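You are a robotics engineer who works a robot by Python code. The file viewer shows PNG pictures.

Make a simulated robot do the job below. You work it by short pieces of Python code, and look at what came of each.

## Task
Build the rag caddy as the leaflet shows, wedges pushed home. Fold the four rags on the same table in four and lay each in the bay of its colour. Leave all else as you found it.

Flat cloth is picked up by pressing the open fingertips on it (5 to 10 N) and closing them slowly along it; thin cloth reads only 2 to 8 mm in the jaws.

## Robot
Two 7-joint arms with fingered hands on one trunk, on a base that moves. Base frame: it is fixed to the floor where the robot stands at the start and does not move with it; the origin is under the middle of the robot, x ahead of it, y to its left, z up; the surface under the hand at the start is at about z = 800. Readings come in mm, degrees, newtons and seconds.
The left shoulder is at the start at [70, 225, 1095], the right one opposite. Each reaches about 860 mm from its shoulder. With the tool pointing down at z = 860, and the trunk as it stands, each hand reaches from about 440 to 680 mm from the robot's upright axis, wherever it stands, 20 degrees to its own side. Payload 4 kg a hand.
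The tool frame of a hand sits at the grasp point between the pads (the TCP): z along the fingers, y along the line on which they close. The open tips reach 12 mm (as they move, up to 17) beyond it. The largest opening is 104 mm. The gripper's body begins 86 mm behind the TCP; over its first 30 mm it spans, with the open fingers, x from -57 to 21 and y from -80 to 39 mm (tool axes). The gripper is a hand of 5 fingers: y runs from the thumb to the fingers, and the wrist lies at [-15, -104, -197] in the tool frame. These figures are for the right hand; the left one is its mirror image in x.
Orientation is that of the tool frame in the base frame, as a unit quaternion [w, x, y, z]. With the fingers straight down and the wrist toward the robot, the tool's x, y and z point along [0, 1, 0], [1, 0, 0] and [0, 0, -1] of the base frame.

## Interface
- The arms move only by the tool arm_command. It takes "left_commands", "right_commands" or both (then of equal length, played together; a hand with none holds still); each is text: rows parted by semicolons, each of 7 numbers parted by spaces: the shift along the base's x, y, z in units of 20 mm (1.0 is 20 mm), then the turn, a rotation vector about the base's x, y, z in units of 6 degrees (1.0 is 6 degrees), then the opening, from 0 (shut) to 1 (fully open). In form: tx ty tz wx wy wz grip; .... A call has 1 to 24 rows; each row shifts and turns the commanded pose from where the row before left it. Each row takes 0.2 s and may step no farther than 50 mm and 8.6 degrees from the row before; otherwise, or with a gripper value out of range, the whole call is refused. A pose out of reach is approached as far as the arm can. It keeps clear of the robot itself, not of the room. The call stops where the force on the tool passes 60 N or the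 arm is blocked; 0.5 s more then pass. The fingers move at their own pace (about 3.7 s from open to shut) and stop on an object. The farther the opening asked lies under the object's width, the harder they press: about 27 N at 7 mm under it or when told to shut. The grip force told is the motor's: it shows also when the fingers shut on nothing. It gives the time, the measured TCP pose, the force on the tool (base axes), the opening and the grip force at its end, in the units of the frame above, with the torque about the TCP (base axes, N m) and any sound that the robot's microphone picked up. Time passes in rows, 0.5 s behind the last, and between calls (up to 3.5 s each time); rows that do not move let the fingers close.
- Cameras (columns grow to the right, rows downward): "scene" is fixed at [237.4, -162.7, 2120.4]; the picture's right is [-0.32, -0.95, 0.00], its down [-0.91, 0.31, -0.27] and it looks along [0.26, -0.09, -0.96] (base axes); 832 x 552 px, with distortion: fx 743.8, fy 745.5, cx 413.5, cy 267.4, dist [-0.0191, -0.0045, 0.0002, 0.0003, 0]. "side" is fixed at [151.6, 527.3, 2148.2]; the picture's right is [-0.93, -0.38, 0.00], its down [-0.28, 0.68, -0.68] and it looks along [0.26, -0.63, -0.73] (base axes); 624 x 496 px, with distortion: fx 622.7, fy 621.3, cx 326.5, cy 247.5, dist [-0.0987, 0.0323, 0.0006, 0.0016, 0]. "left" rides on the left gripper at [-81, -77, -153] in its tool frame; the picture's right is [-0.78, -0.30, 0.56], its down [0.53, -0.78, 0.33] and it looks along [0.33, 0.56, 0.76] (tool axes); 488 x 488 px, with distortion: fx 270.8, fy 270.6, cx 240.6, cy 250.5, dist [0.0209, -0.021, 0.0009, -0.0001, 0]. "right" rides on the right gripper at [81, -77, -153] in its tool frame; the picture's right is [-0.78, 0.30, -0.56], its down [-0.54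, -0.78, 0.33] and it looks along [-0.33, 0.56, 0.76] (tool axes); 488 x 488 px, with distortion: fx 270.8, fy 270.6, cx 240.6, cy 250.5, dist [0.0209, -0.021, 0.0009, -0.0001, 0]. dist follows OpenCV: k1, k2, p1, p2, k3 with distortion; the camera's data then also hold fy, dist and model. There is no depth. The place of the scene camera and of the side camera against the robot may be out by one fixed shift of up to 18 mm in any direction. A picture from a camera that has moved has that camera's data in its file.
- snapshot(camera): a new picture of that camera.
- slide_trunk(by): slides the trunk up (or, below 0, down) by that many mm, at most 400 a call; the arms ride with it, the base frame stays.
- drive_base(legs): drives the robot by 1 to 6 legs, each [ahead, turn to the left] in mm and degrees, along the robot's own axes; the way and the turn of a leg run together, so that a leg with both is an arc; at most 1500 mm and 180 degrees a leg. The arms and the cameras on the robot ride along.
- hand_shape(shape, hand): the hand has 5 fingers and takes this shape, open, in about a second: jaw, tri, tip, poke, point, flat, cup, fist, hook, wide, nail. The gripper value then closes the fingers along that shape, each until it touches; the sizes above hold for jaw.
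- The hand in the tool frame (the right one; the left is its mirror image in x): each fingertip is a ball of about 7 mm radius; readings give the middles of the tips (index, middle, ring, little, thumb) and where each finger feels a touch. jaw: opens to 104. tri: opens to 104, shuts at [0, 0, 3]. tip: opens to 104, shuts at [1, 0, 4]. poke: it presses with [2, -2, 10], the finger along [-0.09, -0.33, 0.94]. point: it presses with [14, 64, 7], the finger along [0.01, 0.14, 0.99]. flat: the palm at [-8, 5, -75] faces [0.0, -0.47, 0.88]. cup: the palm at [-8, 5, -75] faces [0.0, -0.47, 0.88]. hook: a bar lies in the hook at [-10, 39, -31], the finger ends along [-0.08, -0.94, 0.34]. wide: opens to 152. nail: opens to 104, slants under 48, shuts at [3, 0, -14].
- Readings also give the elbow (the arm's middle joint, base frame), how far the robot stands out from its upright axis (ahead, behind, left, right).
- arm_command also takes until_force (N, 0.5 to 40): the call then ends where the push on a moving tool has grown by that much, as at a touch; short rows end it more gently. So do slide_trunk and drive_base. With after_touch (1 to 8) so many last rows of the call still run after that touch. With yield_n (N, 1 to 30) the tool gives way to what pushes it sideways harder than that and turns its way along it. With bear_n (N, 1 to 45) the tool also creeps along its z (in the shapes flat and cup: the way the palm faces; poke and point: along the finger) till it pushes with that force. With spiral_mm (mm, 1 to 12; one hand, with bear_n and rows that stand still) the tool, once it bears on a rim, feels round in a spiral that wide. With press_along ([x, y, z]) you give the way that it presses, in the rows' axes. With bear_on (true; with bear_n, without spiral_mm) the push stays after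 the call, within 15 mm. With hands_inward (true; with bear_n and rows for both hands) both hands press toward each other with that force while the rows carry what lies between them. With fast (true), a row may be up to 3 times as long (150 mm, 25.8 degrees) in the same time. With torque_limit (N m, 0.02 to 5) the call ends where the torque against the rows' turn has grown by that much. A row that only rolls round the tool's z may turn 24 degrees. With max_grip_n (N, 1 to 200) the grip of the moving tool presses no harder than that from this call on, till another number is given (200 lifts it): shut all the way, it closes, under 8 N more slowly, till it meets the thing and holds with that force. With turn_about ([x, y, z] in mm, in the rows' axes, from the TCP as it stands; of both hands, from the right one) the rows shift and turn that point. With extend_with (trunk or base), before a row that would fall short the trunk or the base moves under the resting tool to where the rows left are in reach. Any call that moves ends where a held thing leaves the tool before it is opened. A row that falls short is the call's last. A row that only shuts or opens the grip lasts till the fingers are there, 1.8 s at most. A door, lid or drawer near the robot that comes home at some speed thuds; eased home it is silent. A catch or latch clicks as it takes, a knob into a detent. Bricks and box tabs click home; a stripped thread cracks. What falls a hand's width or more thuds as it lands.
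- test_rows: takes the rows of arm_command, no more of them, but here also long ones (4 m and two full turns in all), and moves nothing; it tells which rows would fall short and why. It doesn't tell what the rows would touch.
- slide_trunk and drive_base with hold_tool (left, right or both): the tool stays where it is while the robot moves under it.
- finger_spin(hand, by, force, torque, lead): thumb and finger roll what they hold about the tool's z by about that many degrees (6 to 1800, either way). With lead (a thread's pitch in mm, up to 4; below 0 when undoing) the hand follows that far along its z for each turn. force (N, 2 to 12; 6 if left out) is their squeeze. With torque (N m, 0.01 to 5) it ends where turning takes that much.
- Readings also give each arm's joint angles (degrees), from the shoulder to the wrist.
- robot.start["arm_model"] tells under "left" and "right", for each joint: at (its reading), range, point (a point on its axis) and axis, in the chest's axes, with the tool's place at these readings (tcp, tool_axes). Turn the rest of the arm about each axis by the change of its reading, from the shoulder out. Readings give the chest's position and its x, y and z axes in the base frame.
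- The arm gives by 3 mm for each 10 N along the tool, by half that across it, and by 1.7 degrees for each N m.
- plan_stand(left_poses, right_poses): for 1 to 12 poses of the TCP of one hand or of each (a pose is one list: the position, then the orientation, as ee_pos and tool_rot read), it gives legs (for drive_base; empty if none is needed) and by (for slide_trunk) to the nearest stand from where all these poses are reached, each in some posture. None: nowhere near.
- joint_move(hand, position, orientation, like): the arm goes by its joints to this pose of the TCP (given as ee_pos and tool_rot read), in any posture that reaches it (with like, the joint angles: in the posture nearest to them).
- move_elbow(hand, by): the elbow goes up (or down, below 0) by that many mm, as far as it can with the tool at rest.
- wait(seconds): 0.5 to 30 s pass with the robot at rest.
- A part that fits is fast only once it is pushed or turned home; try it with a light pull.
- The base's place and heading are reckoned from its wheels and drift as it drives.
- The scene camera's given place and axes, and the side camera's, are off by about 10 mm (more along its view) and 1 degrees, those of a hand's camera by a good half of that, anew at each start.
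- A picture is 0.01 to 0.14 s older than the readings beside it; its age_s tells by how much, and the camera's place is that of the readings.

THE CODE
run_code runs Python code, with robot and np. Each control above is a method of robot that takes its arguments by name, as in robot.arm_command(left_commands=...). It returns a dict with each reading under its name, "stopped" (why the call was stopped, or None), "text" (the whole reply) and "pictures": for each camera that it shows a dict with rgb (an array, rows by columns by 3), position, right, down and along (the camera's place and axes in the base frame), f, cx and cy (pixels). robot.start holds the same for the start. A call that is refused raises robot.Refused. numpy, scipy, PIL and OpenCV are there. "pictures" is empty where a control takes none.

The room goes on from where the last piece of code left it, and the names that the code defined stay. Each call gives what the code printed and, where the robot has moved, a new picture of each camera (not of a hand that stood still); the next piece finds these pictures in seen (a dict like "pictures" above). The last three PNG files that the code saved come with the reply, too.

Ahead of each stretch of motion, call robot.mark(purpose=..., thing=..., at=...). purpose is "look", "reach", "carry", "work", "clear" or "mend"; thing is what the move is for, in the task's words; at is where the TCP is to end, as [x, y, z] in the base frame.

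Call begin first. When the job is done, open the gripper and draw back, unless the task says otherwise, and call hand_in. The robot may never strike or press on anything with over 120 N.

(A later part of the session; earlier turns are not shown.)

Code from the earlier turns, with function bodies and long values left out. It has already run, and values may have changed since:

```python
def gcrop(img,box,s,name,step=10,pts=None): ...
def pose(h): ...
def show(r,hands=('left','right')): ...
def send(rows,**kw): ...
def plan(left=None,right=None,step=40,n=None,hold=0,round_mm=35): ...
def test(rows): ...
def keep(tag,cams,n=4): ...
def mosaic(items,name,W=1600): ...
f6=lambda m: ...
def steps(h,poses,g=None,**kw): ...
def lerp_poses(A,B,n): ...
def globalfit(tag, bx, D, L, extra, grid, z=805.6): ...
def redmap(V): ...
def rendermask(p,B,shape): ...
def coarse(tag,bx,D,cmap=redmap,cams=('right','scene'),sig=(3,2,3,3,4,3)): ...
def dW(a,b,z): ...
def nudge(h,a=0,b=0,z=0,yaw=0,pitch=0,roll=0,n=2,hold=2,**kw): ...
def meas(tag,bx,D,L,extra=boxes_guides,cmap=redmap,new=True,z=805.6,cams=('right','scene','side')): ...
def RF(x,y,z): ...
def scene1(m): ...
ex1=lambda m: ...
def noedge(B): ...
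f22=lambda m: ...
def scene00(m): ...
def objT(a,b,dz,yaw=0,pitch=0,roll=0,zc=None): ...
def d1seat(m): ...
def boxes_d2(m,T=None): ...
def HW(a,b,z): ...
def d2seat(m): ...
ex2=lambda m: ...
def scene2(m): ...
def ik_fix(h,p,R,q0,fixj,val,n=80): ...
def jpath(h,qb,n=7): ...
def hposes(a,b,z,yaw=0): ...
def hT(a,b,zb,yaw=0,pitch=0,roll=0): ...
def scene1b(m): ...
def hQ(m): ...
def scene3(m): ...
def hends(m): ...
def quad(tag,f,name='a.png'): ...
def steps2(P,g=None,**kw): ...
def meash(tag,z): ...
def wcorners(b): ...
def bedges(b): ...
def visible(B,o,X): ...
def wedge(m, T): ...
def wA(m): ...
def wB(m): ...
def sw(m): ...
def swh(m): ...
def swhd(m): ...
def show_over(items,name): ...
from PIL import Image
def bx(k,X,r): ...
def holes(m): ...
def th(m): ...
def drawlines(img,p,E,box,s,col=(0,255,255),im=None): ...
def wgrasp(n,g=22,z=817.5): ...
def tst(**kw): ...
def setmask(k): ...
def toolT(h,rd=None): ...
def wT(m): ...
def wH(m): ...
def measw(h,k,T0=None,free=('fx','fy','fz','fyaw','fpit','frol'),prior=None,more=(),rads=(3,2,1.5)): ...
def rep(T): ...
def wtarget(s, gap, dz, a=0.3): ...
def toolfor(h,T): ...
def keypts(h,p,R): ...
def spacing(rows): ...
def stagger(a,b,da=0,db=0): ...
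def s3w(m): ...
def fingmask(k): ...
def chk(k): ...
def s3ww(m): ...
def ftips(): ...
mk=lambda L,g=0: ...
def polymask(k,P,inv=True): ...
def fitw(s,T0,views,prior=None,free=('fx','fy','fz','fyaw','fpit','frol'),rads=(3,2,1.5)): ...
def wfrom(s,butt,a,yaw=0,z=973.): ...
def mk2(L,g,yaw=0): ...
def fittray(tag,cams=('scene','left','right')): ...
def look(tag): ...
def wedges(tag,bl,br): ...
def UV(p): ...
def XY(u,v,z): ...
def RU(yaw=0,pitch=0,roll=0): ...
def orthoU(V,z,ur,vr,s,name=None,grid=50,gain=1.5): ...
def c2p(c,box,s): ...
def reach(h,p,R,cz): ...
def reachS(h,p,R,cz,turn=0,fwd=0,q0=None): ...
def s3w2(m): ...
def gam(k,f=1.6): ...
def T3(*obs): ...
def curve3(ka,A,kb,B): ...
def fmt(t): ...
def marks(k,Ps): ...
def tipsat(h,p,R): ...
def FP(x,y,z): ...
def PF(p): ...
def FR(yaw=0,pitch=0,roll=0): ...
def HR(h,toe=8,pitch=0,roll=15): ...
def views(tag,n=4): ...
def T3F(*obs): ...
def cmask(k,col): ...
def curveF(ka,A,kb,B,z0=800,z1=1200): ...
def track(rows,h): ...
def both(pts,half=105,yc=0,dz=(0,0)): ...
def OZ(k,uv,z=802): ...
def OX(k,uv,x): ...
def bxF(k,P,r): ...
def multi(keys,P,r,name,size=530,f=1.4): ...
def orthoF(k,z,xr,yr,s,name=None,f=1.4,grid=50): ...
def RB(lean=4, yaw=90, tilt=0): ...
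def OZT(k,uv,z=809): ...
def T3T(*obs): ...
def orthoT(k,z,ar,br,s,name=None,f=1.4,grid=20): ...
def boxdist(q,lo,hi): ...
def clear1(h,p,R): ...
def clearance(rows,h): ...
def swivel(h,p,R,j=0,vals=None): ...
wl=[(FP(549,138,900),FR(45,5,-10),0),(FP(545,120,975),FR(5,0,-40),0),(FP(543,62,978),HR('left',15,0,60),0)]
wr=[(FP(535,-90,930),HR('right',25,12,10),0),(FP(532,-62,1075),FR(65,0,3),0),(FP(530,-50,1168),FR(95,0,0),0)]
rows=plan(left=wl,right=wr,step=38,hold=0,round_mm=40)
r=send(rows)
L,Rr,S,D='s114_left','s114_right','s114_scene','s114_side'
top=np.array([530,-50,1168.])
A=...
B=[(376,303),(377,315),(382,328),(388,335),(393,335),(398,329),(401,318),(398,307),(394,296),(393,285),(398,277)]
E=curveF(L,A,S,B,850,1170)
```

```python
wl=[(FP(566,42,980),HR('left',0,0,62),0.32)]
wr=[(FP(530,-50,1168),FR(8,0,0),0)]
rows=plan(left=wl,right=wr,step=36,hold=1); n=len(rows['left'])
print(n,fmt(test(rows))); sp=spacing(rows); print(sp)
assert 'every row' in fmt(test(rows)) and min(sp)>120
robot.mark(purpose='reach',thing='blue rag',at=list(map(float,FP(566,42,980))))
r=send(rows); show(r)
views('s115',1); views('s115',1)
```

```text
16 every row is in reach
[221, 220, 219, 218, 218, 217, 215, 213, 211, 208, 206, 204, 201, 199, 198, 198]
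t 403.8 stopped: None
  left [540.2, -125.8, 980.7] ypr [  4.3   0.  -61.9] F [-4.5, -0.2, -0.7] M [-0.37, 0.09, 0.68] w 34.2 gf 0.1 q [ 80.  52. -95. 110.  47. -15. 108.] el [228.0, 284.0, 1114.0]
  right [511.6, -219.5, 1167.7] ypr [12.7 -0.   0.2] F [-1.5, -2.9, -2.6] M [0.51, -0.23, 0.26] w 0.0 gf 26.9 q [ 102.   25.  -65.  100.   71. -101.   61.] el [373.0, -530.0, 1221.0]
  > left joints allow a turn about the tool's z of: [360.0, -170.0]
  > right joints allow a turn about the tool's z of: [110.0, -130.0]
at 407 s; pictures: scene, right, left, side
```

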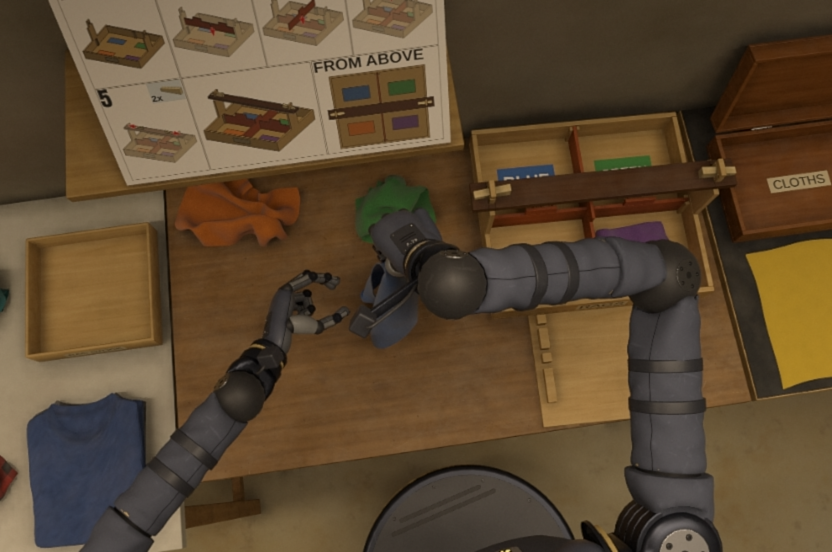

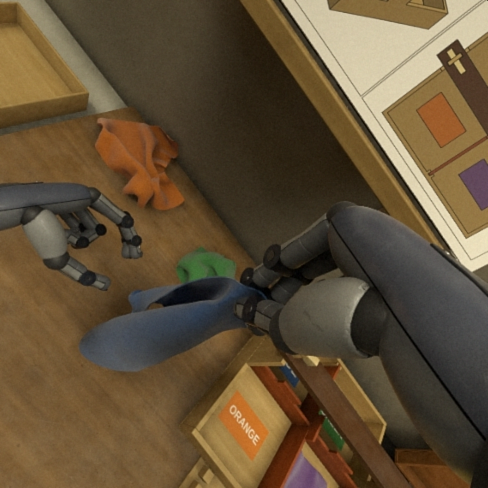

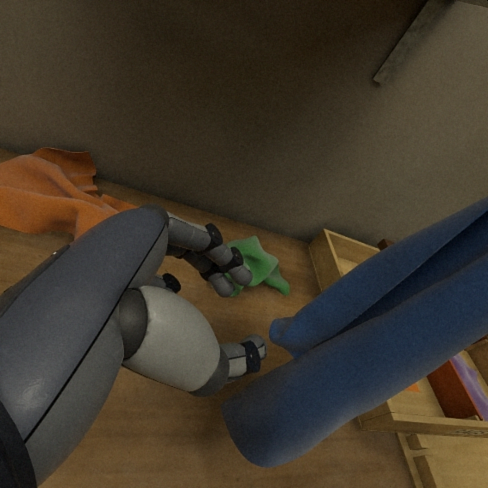

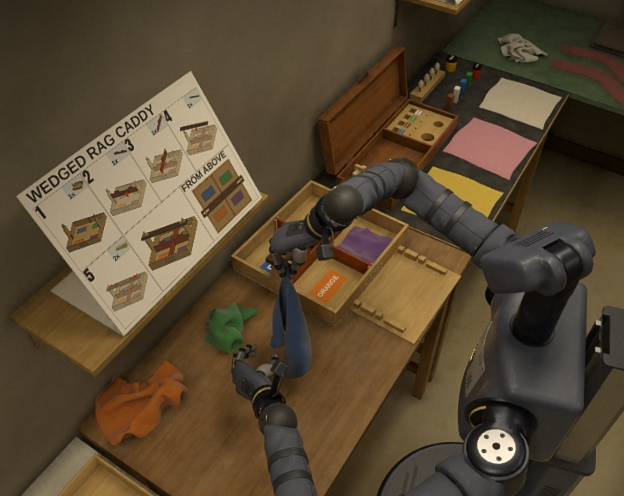

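```python
views('s115',4)
gcrop(gam('s115_left',1.8),(220,210,420,410),5.5,'a.png',step=20)
gcrop(gam('s115_right',1.7),(60,250,260,400),6,'b.png',step=20)
mosaic([(gam('s115_scene',1.6),(300,240,440,370),5.5),(gam('s115_side',1.6),(220,270,360,420),5)],'c.png')
```

```text
at 407 s; pictures: a.png, b.png, c.png
```

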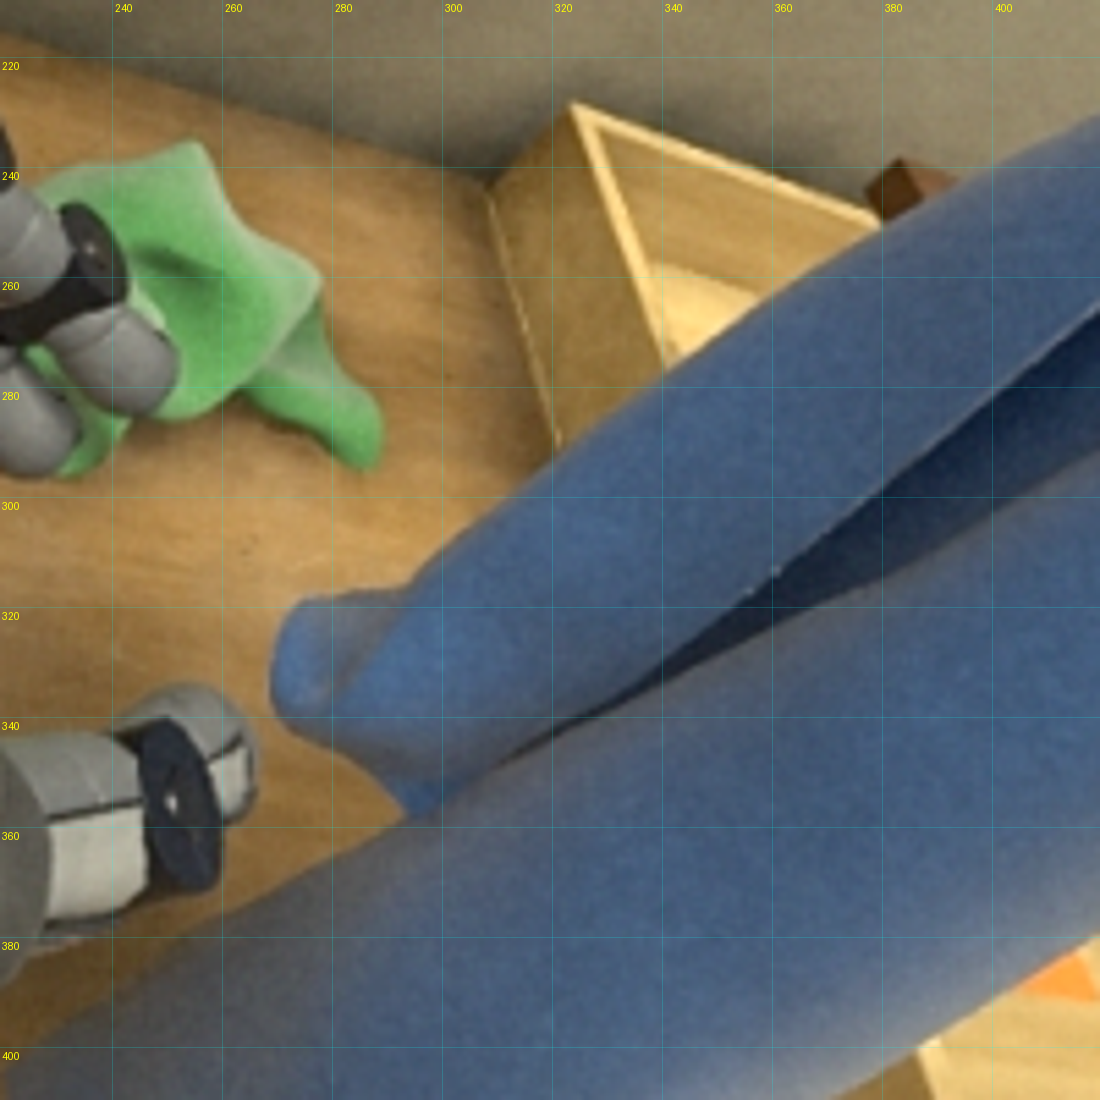

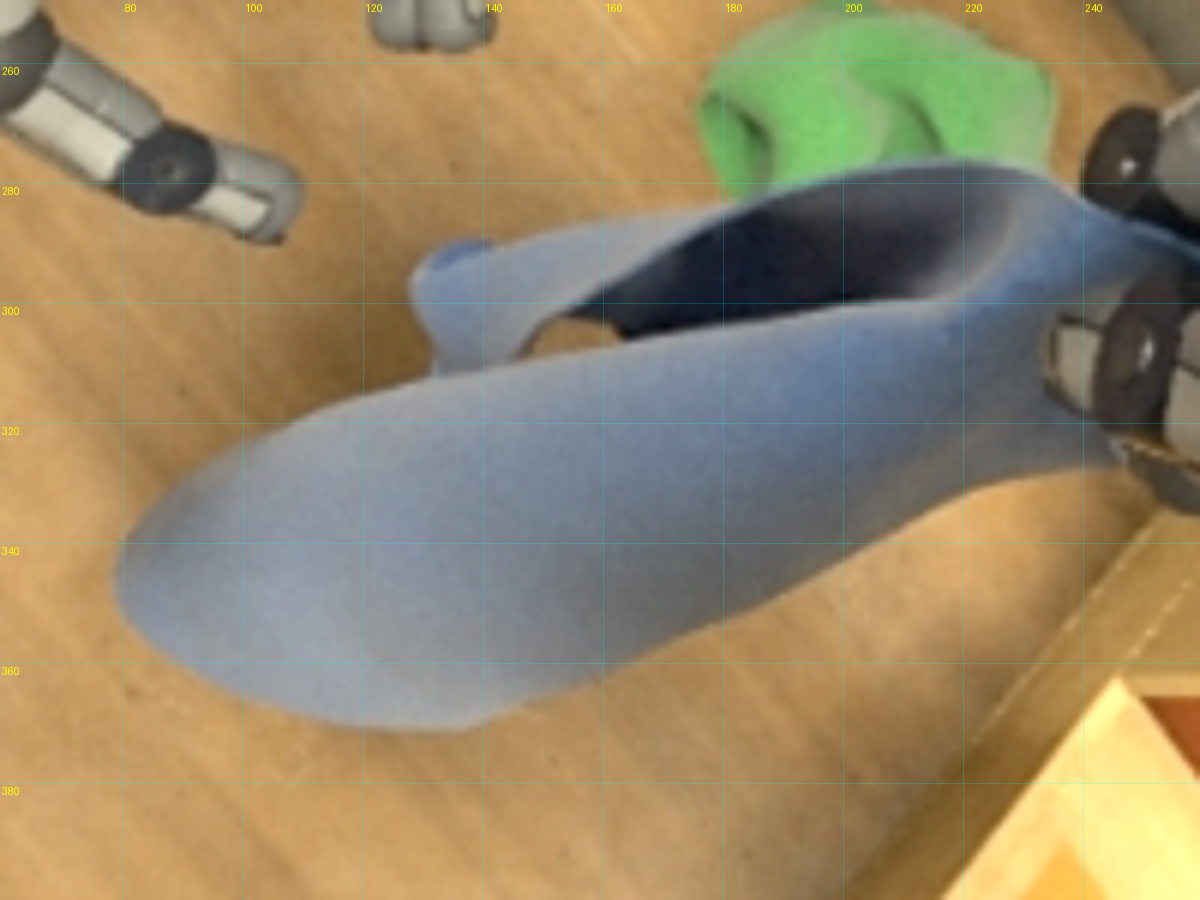

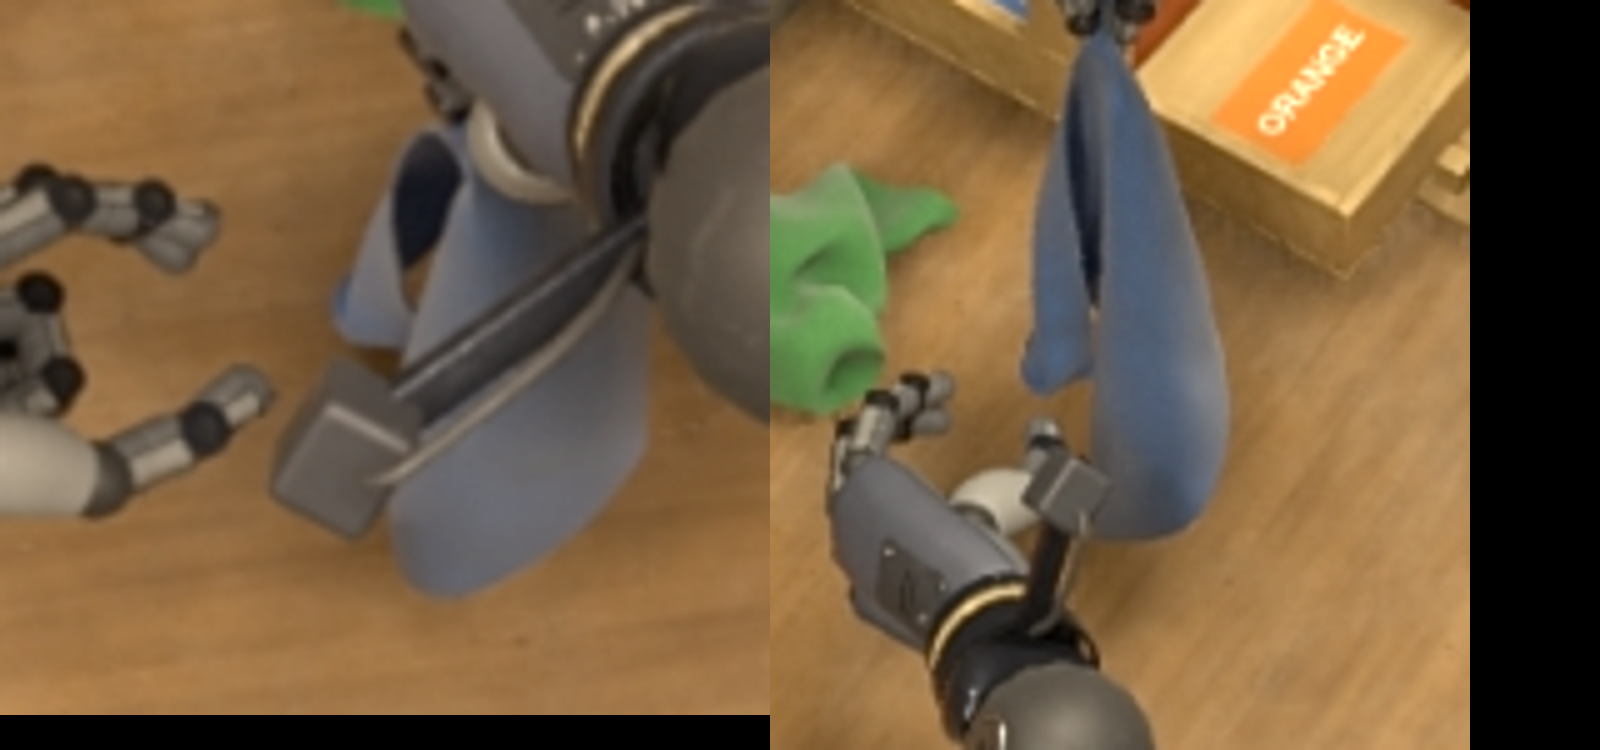

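```python
L,Rr,S,D='s115_left','s115_right','s115_scene','s115_side'
top=np.array([530,-50,1168.])
A=[(470,220),(420,264),(390,291),(360,315),(340,331),(315,346),(303,355)]
B=[(235,281),(225,277),(200,278),(180,283),(165,293),(155,301),(148,306),(143,312),(138,320)]
E=curveF(L,A,Rr,B,850,1170);print(np.c_[E,np.linalg.norm(E[:,:3]-top,axis=1)])
B=[(283,281),(281,290),(280.5,305),(282,320),(283.5,332),(284.5,345)]
E=curveF(L,A,D,B,850,1170);print(np.c_[E,np.linalg.norm(E[:,:3]-top,axis=1)])
B=[(377,264),(373,270),(371.5,280),(373,291),(375,298),(376,304)]
E=curveF(L,A,S,B,850,1170);print(np.c_[E,np.linalg.norm(E[:,:3]-top,axis=1)])
print('bottom edge')
A=[(274,319),(269,332),(274,342),(285,348),(296,359)]
E=curveF(L,A,Rr,[(140,289),(133,291),(128,297),(130,304),(132,313),(134,322)],850,1170);print(np.c_[E,np.linalg.norm(E[:,:3]-top,axis=1)])
E=curveF(L,A,S,[(363,290),(360.5,297),(364,302),(373,303.5),(380,304)],850,1170);print(np.c_[E,np.linalg.norm(E[:,:3]-top,axis=1)])
print('lobe silhouette')
A=[(420,292),(380,314),(340,334),(300,357),(260,378)]
E=curveF(L,A,Rr,[(215,299),(190,302),(160,307),(130,312),(105,320),(85,334)],850,1170);print(E)
E=curveF(L,A,D,[(287,285),(287,310),(286,335),(284.5,355),(284,372)],850,1170);print(E)
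```

```text
[[ 541.7  -12.3 1097.1    0.1   81.1]
 [ 538.5  -11.3 1069.3    0.2  106.4]
 [ 536.2  -11.8 1048.1    0.   126. ]
 [ 534.7  -12.2 1023.8    0.1  149.1]
 [ 534.   -14.3 1003.1    0.   168.8]
 [ 536.2  -18.7  972.6    0.1  198. ]
 [ 536.5  -21.4  954.     0.   216. ]]
[[ 557.   -58.7 1089.1    0.8   83.8]
 [ 539.9  -15.8 1067.6    0.1  106.5]
 [ 533.5   -2.8 1052.7    0.   124.6]
 [ 530.9    1.1 1032.7    0.   144.6]
 [ 528.5    5.9 1019.3    0.   158.9]
 [ 531.3   -1.2  989.8    0.   184.8]
 [ 530.     1.9  979.2    0.   195.8]]
[[ 543.3  -17.  1096.3    0.1   80. ]
 [ 539.2  -13.6 1068.5    0.1  106.3]
 [ 536.4  -12.7 1047.7    0.1  126.1]
 [ 534.8  -12.6 1023.5    0.1  149.3]
 [ 533.5  -12.4 1004.6    0.   167.7]
 [ 534.4  -12.1  979.1    0.1  192.7]
 [ 533.9  -12.1  964.1    0.9  207.4]]
bottom edge
[[563.5   1.9 964.9   0.1 212.3]
 [556.1   6.2 959.    0.1 218. ]
 [548.5   4.2 957.8   0.  217.9]
 [542.6  -3.1 958.6   0.  215. ]
 [535.  -14.6 952.3   0.1 218.6]]
[[565.   -0.9 961.7   0.  214.9]
 [556.    6.5 959.4   0.1 217.7]
 [548.4   4.5 958.2   0.1 217.5]
 [542.5  -2.7 958.9   0.  214.7]
 [536.2 -18.8 947.4   0.4 222.9]]
lobe silhouette
[[ 528.7  -15.9 1058.8    0.1]
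 [ 529.4  -12.8 1034.9    0.1]
 [ 531.3   -9.9 1005.6    0.1]
 [ 531.8   -4.6  968.5    0.1]
 [ 535.    -1.7  915.7    0. ]]
[[ 530.5  -23.6 1055.6    0. ]
 [ 531.6  -22.1 1029.4    0. ]
 [ 536.8  -30.8  988.6    0. ]
 [ 535.6  -18.1  953.5    0. ]
 [ 538.4  -12.8  898.8    0. ]]
at 407 s; pictures: none, as the robot has not moved
```

```python
RL=HR('left',0,0,62)
robot.mark(purpose='reach',thing='blue rag',at=list(map(float,FP(566,-5,971))))
rows=plan(left=[(FP(556,20,978),RL,0.32),(FP(555,-4,972),RL,0.32)],step=14,round_mm=6)
print(fmt(test(rows)),spacing(rows))
r=send(rows); show(r,['left'])
keep('s116',['right','left'],1);keep('s116',['right','left'],2)
mosaic([(gam('s116_left',1.8),(190,230,390,430),4),(gam('s116_right',1.6),(70,230,230,390),5)],'a.png')
```

```text
every row is in reach [192, 183, 174, 165, 161]
t 407.9 stopped: None
  left [533.1, -171.8, 972.2] ypr [  4.2   0.1 -62. ] F [-3.5, -0.8, 0.7] M [-0.08, 0.23, 0.75] w 34.2 gf 0.1 q [ 72.  46. -86. 111.  37. -23. 114.] el [247.0, 261.0, 1078.0]
  > left joints allow a turn about the tool's z of: [360.0, -160.0]
at 409 s; pictures: scene, left, side, a.png
```

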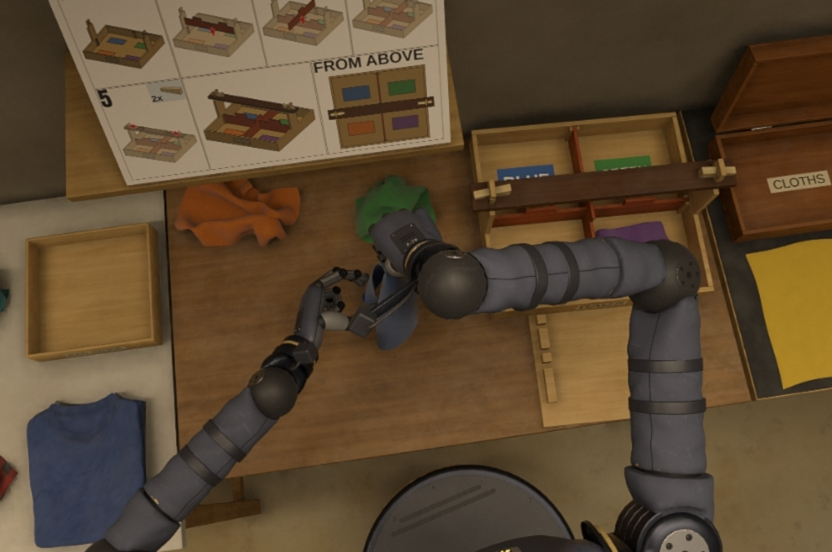

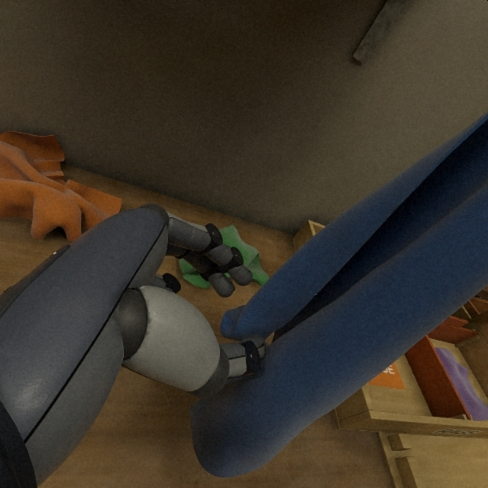

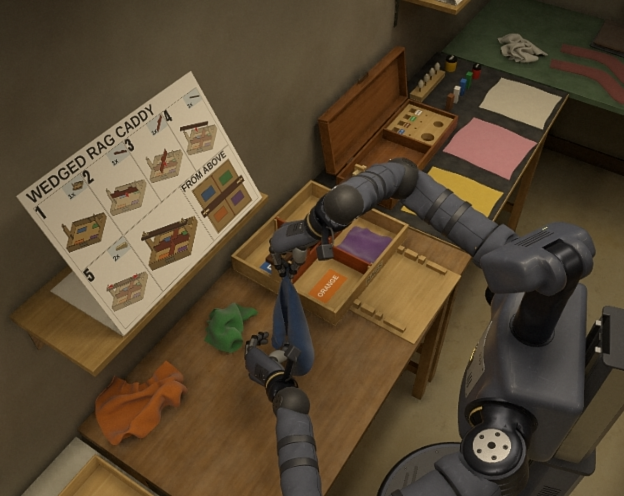

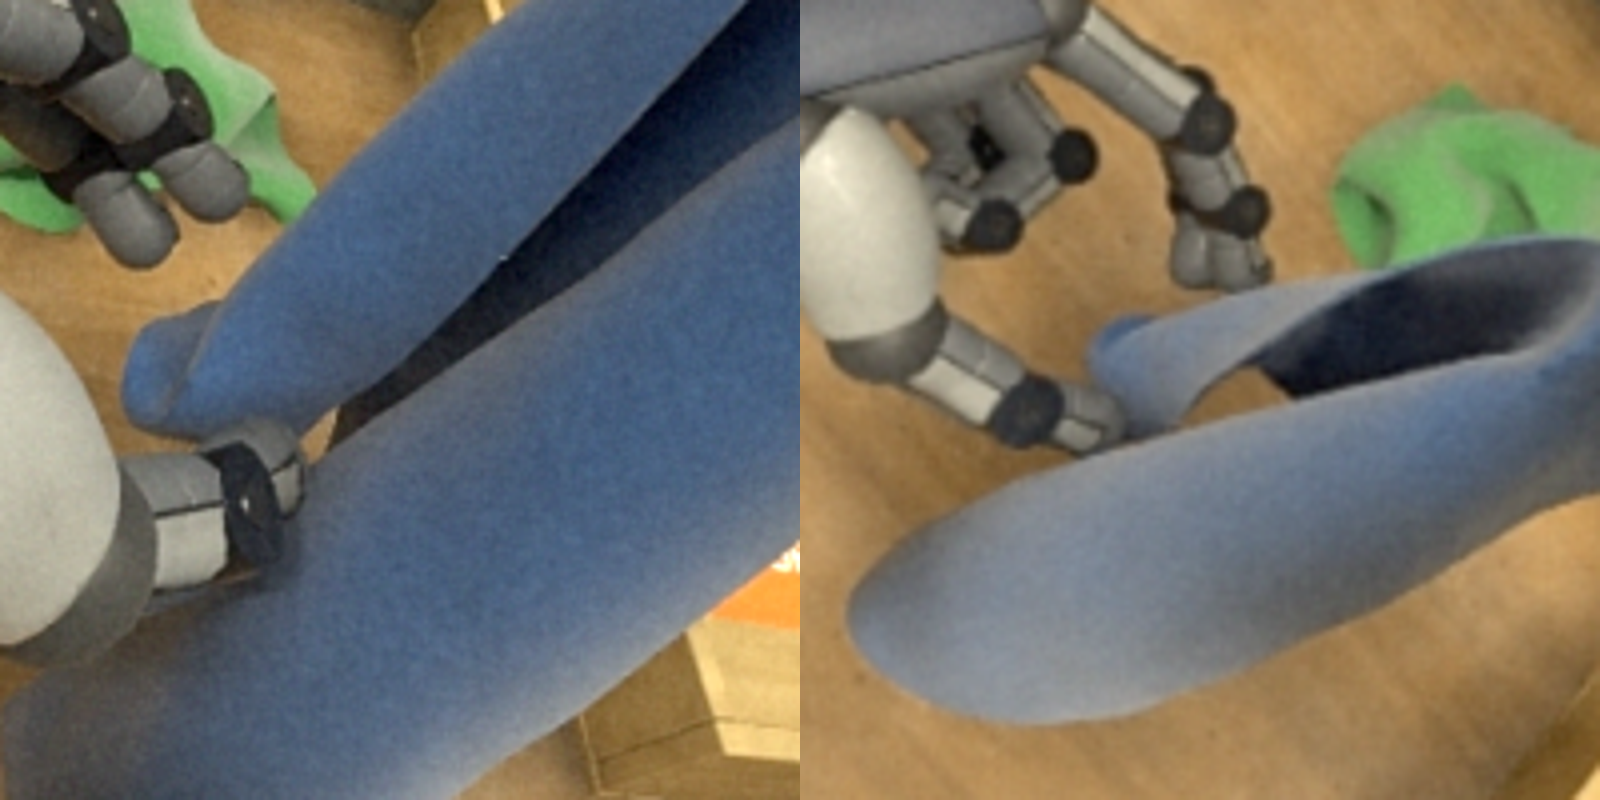

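```python
rows=plan(left=[(FP(565,-5,974),RL,0)],n=5,hold=4)
for r_ in rows['left']: r_[6]=0
r=send(rows); show(r,['left'])
keep('s117',['right','left'],1);keep('s117',['right','left'],2)
mosaic([(gam('s117_left',1.8),(190,230,390,430),4),(gam('s117_right',1.6),(70,230,230,390),5)],'a.png')
print(np.linalg.norm(pose('left')[0]-pose('right')[0]))
```

```text
t 410.8 stopped: None
  left [542.0, -171.9, 974.0] ypr [  4.2   0.1 -62. ] F [-4.3, -1.8, -0.4] M [-0.5, -0.1, 0.74] w 0.0 gf 27.0 q [ 73.  45. -87. 109.  39. -22. 113.] el [251.0, 258.0, 1082.0]
  > left_mean force: [-3.99, -1.62, -1.18]
  > right_mean force: [-0.65, -3.4, -2.91]
  > left joints allow a turn about the tool's z of: [360.0, -160.0]
201.89108449854834
at 414 s; pictures: scene, left, side, a.png
```

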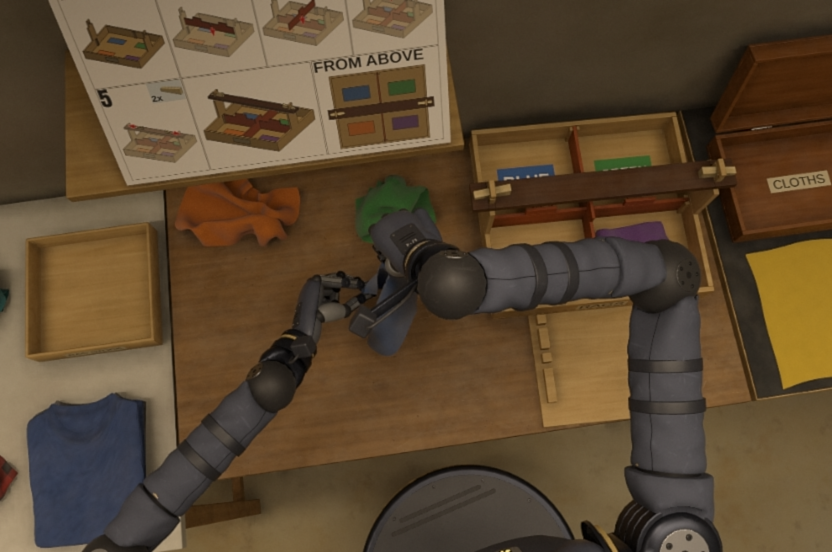

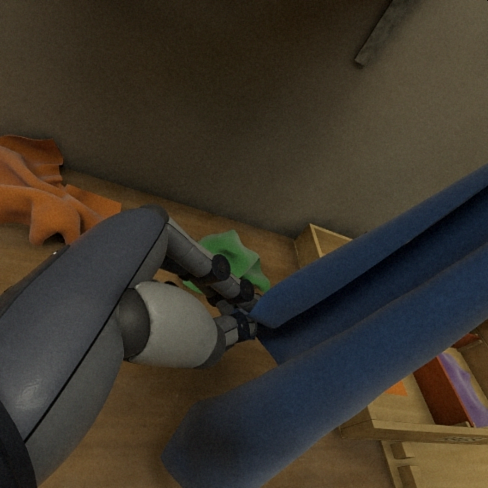

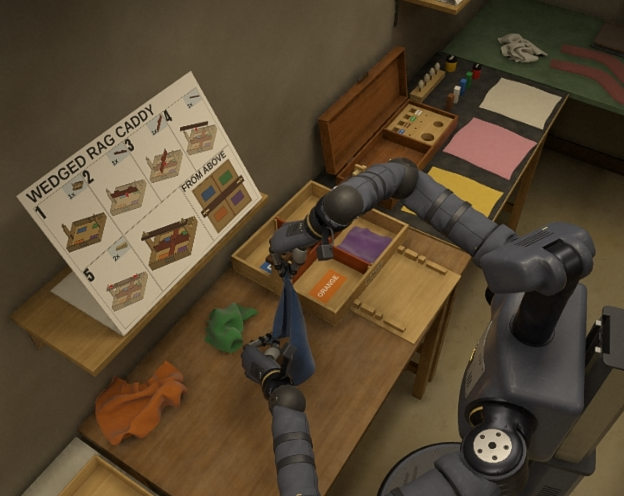

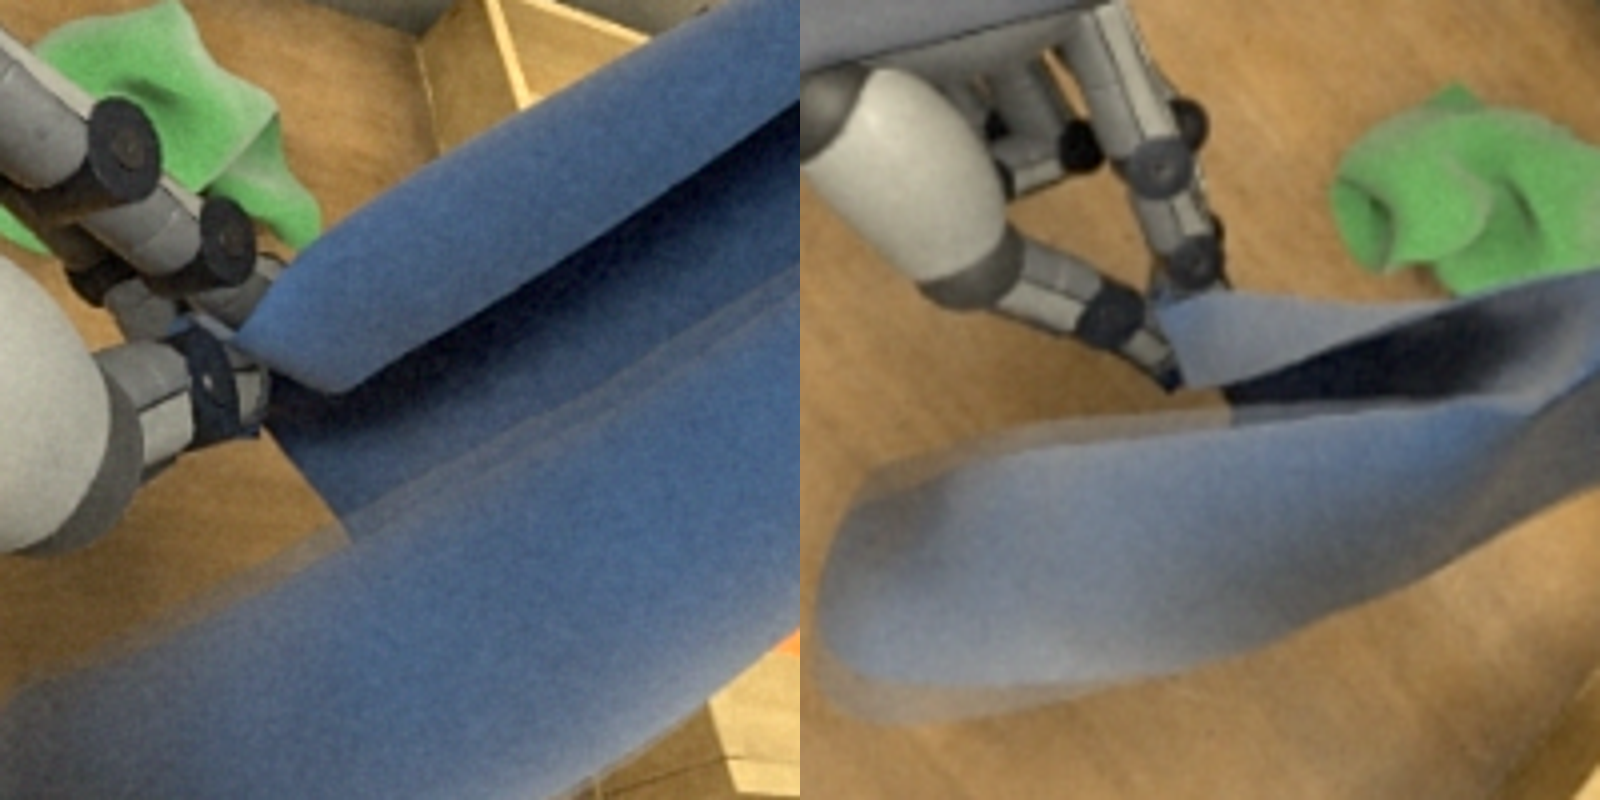

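```python
wl=[(FP(582,72,1005),HR('left',5,0,40),0),(FP(610,122,1056),HR('left'),0)]
wr=[(FP(565,-85,1128),HR('right',8,0,7),0),(FP(610,-98,1078),HR('right'),0)]
rows=plan(left=wl,right=wr,step=32,hold=1); n=len(rows['left'])
print(n,fmt(test(rows))); sp=spacing(rows); print(sp)
d=np.linalg.norm(track(rows,'left')-track(rows,'right'),axis=1);print(d)
assert min(sp)>110 and d.max()<224 and 'every row' in fmt(test(rows))
robot.mark(purpose='work',thing='blue rag',at=list(map(float,FP(610,122,1056))))
r=send(rows); show(r)
views('s118',1); views('s118',2)
mosaic([(gam('s118_left',1.4),(128,130,488,488),2.2),(gam('s118_right',1.4),(0,130,360,488),2.2)],'a.png')
```

```text
11 every row is in reach
[161, 172, 186, 190, 185, 176, 170, 166, 165, 166, 166]
[196.2 190.6 190.2 194.7 198.6 199.4 202.6 209.  216.3 221.1 221.1]
t 416.5 stopped: None
  left [578.7, -43.7, 1056.3] ypr [ -4.   -0.1 -15.2] F [-1.7, -6.1, -0.3] M [0.0, -0.23, 0.11] w 0.0 gf 27.5 q [ 117.   42. -111.   97.   90.  -50.   56.] el [252.0, 241.0, 1261.0]
  right [594.5, -259.5, 1077.5] ypr [12.5 -0.2 15.3] F [-2.5, 3.6, -2.8] M [0.18, -0.16, 0.06] w 0.0 gf 27.0 q [ 85.  36. -62.  95.  68. -80.  52.] el [356.0, -587.0, 1135.0]
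  > left joints allow a turn about the tool's z of: [120.0, -130.0]
  > right joints allow a turn about the tool's z of: [120.0, -120.0]
at 417 s; pictures: scene, right, left, side, a.png
```

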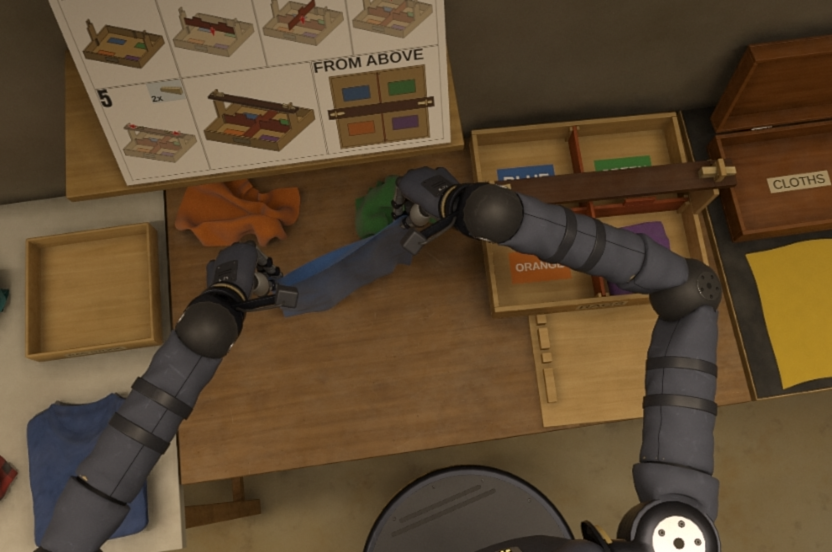

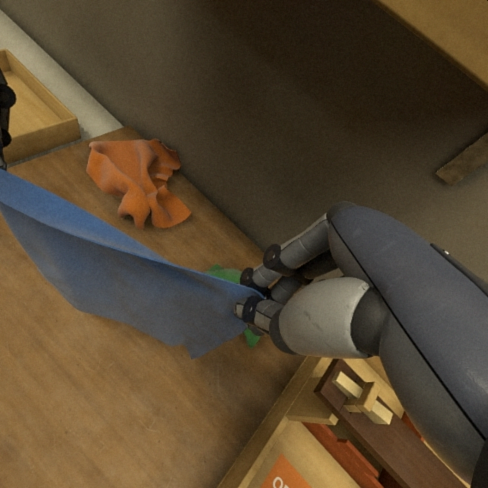

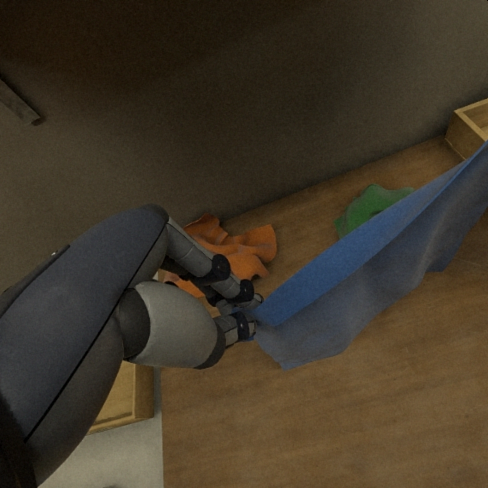

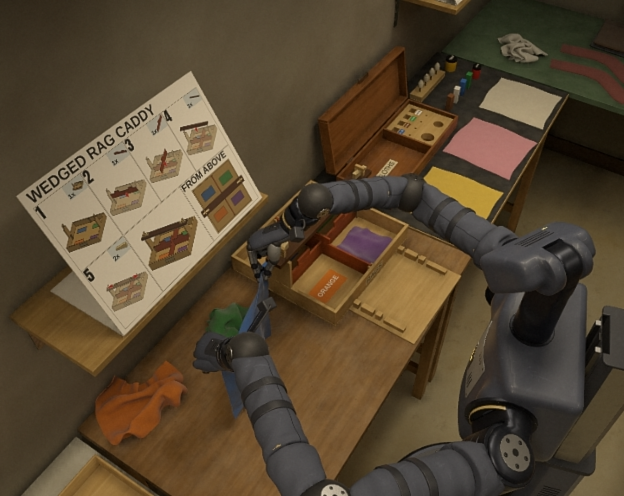

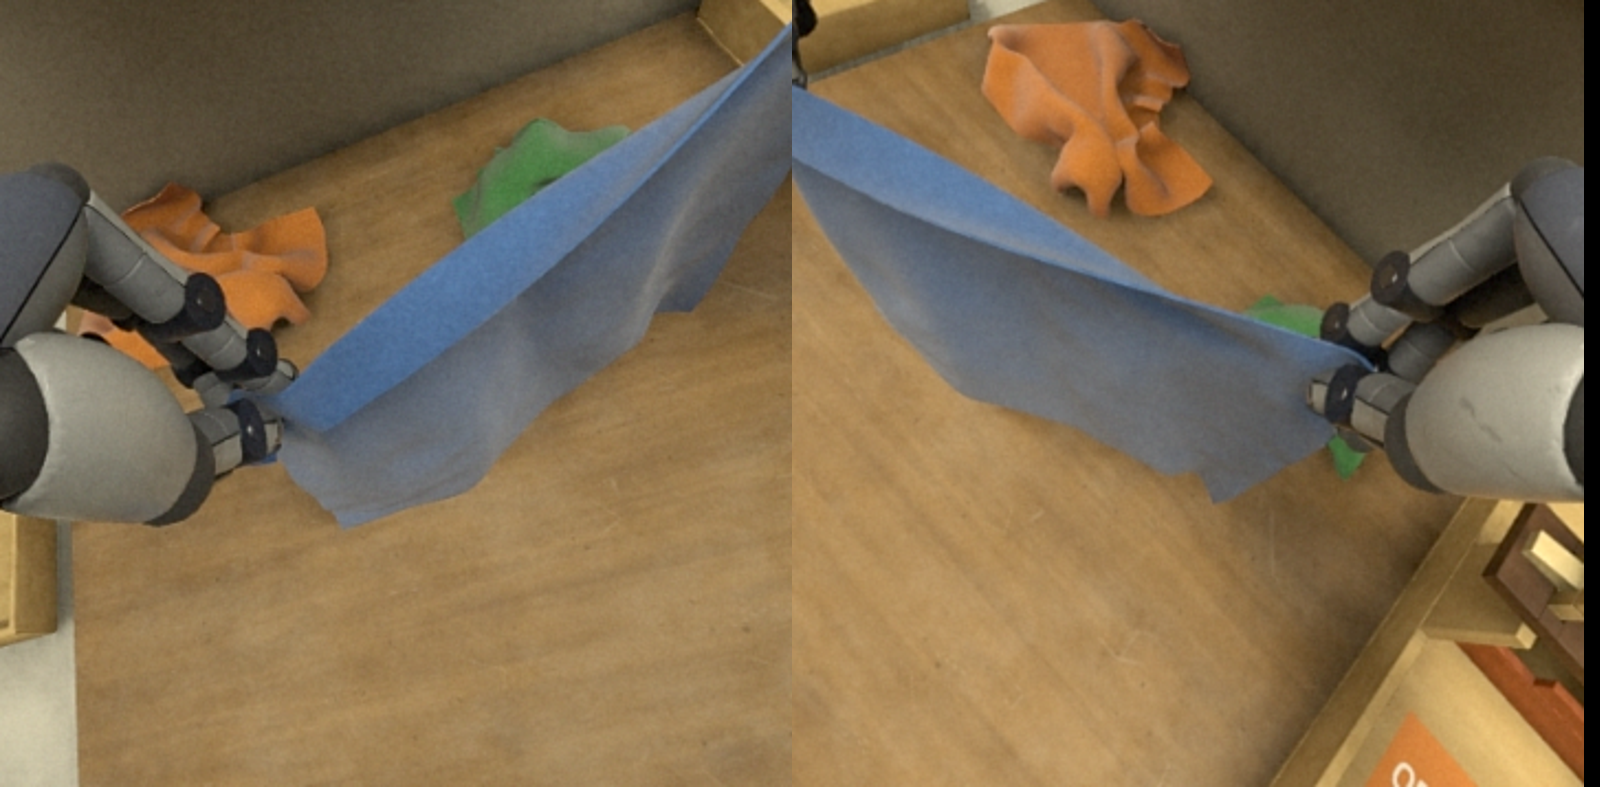

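```python
print('BR',T3F(('s118_right',(192,359)),('s118_left',(441,271))))
print('BL',T3F(('s118_left',(284,369)),('s118_side',(235,418))))
print('mid',T3F(('s118_left',(341,353)),('s118_right',(80,311))))
```

```text
BR (array([ 609.8, -100.7,  837.7]), [0.1, 0.1])
BL (array([607.6, 139.5, 833. ]), [0.2, 0.2])
mid (array([590.6,  64.5, 825.6]), [0.6, 0.6])
at 417 s; pictures: none, as the robot has not moved
```

```python
wl,wr=both([(588,1021,0),(540,994,0),(436,903,0)],half=106,yc=11,dz=(0,18))
rows=plan(left=wl,right=wr,step=20,hold=1,round_mm=20); n=len(rows['left'])
print(n,fmt(test(rows))); sp=spacing(rows); print(min(sp),min(clearance(rows,'right')))
assert 'every row' in fmt(test(rows))
robot.mark(purpose='work',thing='blue rag',at=list(map(float,FP(436,117,903))))
r=send(rows); show(r)
views('s119',3)
mosaic([(gam('s119_left',1.4),(128,100,488,460),2.2),(gam('s119_right',1.4),(0,100,360,460),2.2)],'a.png')
def quad(tag,z=803,xr=(400,590),yr=(-170,170),name='b.png',f=1.7):
    s=800/(yr[1]-yr[0])
    ims=[orthoF(tag+'_'+k,z,xr,yr,s,grid=20,f=f) for k in ('scene','side','right','left')]
    Image.fromarray(np.vstack([np.hstack(ims[:2]),np.hstack(ims[2:])])).save(name)
quad('s119')
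```

```text
15 every row is in reach
157 (98, 2, 1)
t 420.7 stopped: None
  left [405.7, -58.9, 903.1] ypr [ -3.4  -0.3 -14.8] F [-0.4, -4.8, -0.2] M [0.27, 0.11, 0.31] w 0.0 gf 26.3 q [ 104.   54. -120.  136.   42.  -53.   98.] el [216.0, 291.0, 1193.0]
  right [420.6, -272.7, 921.7] ypr [12.1  0.1 14.9] F [-0.5, 0.4, -2.0] M [0.46, -0.03, 0.27] w 0.0 gf 27.6 q [ 64.  52. -72. 136.  46. -76.  79.] el [283.0, -661.0, 1062.0]
  > left joints allow a turn about the tool's z of: [40.0, -100.0]
  > right joints allow a turn about the tool's z of: [90.0, -240.0]
at 421 s; pictures: scene, right, left, side, a.png, b.png
```

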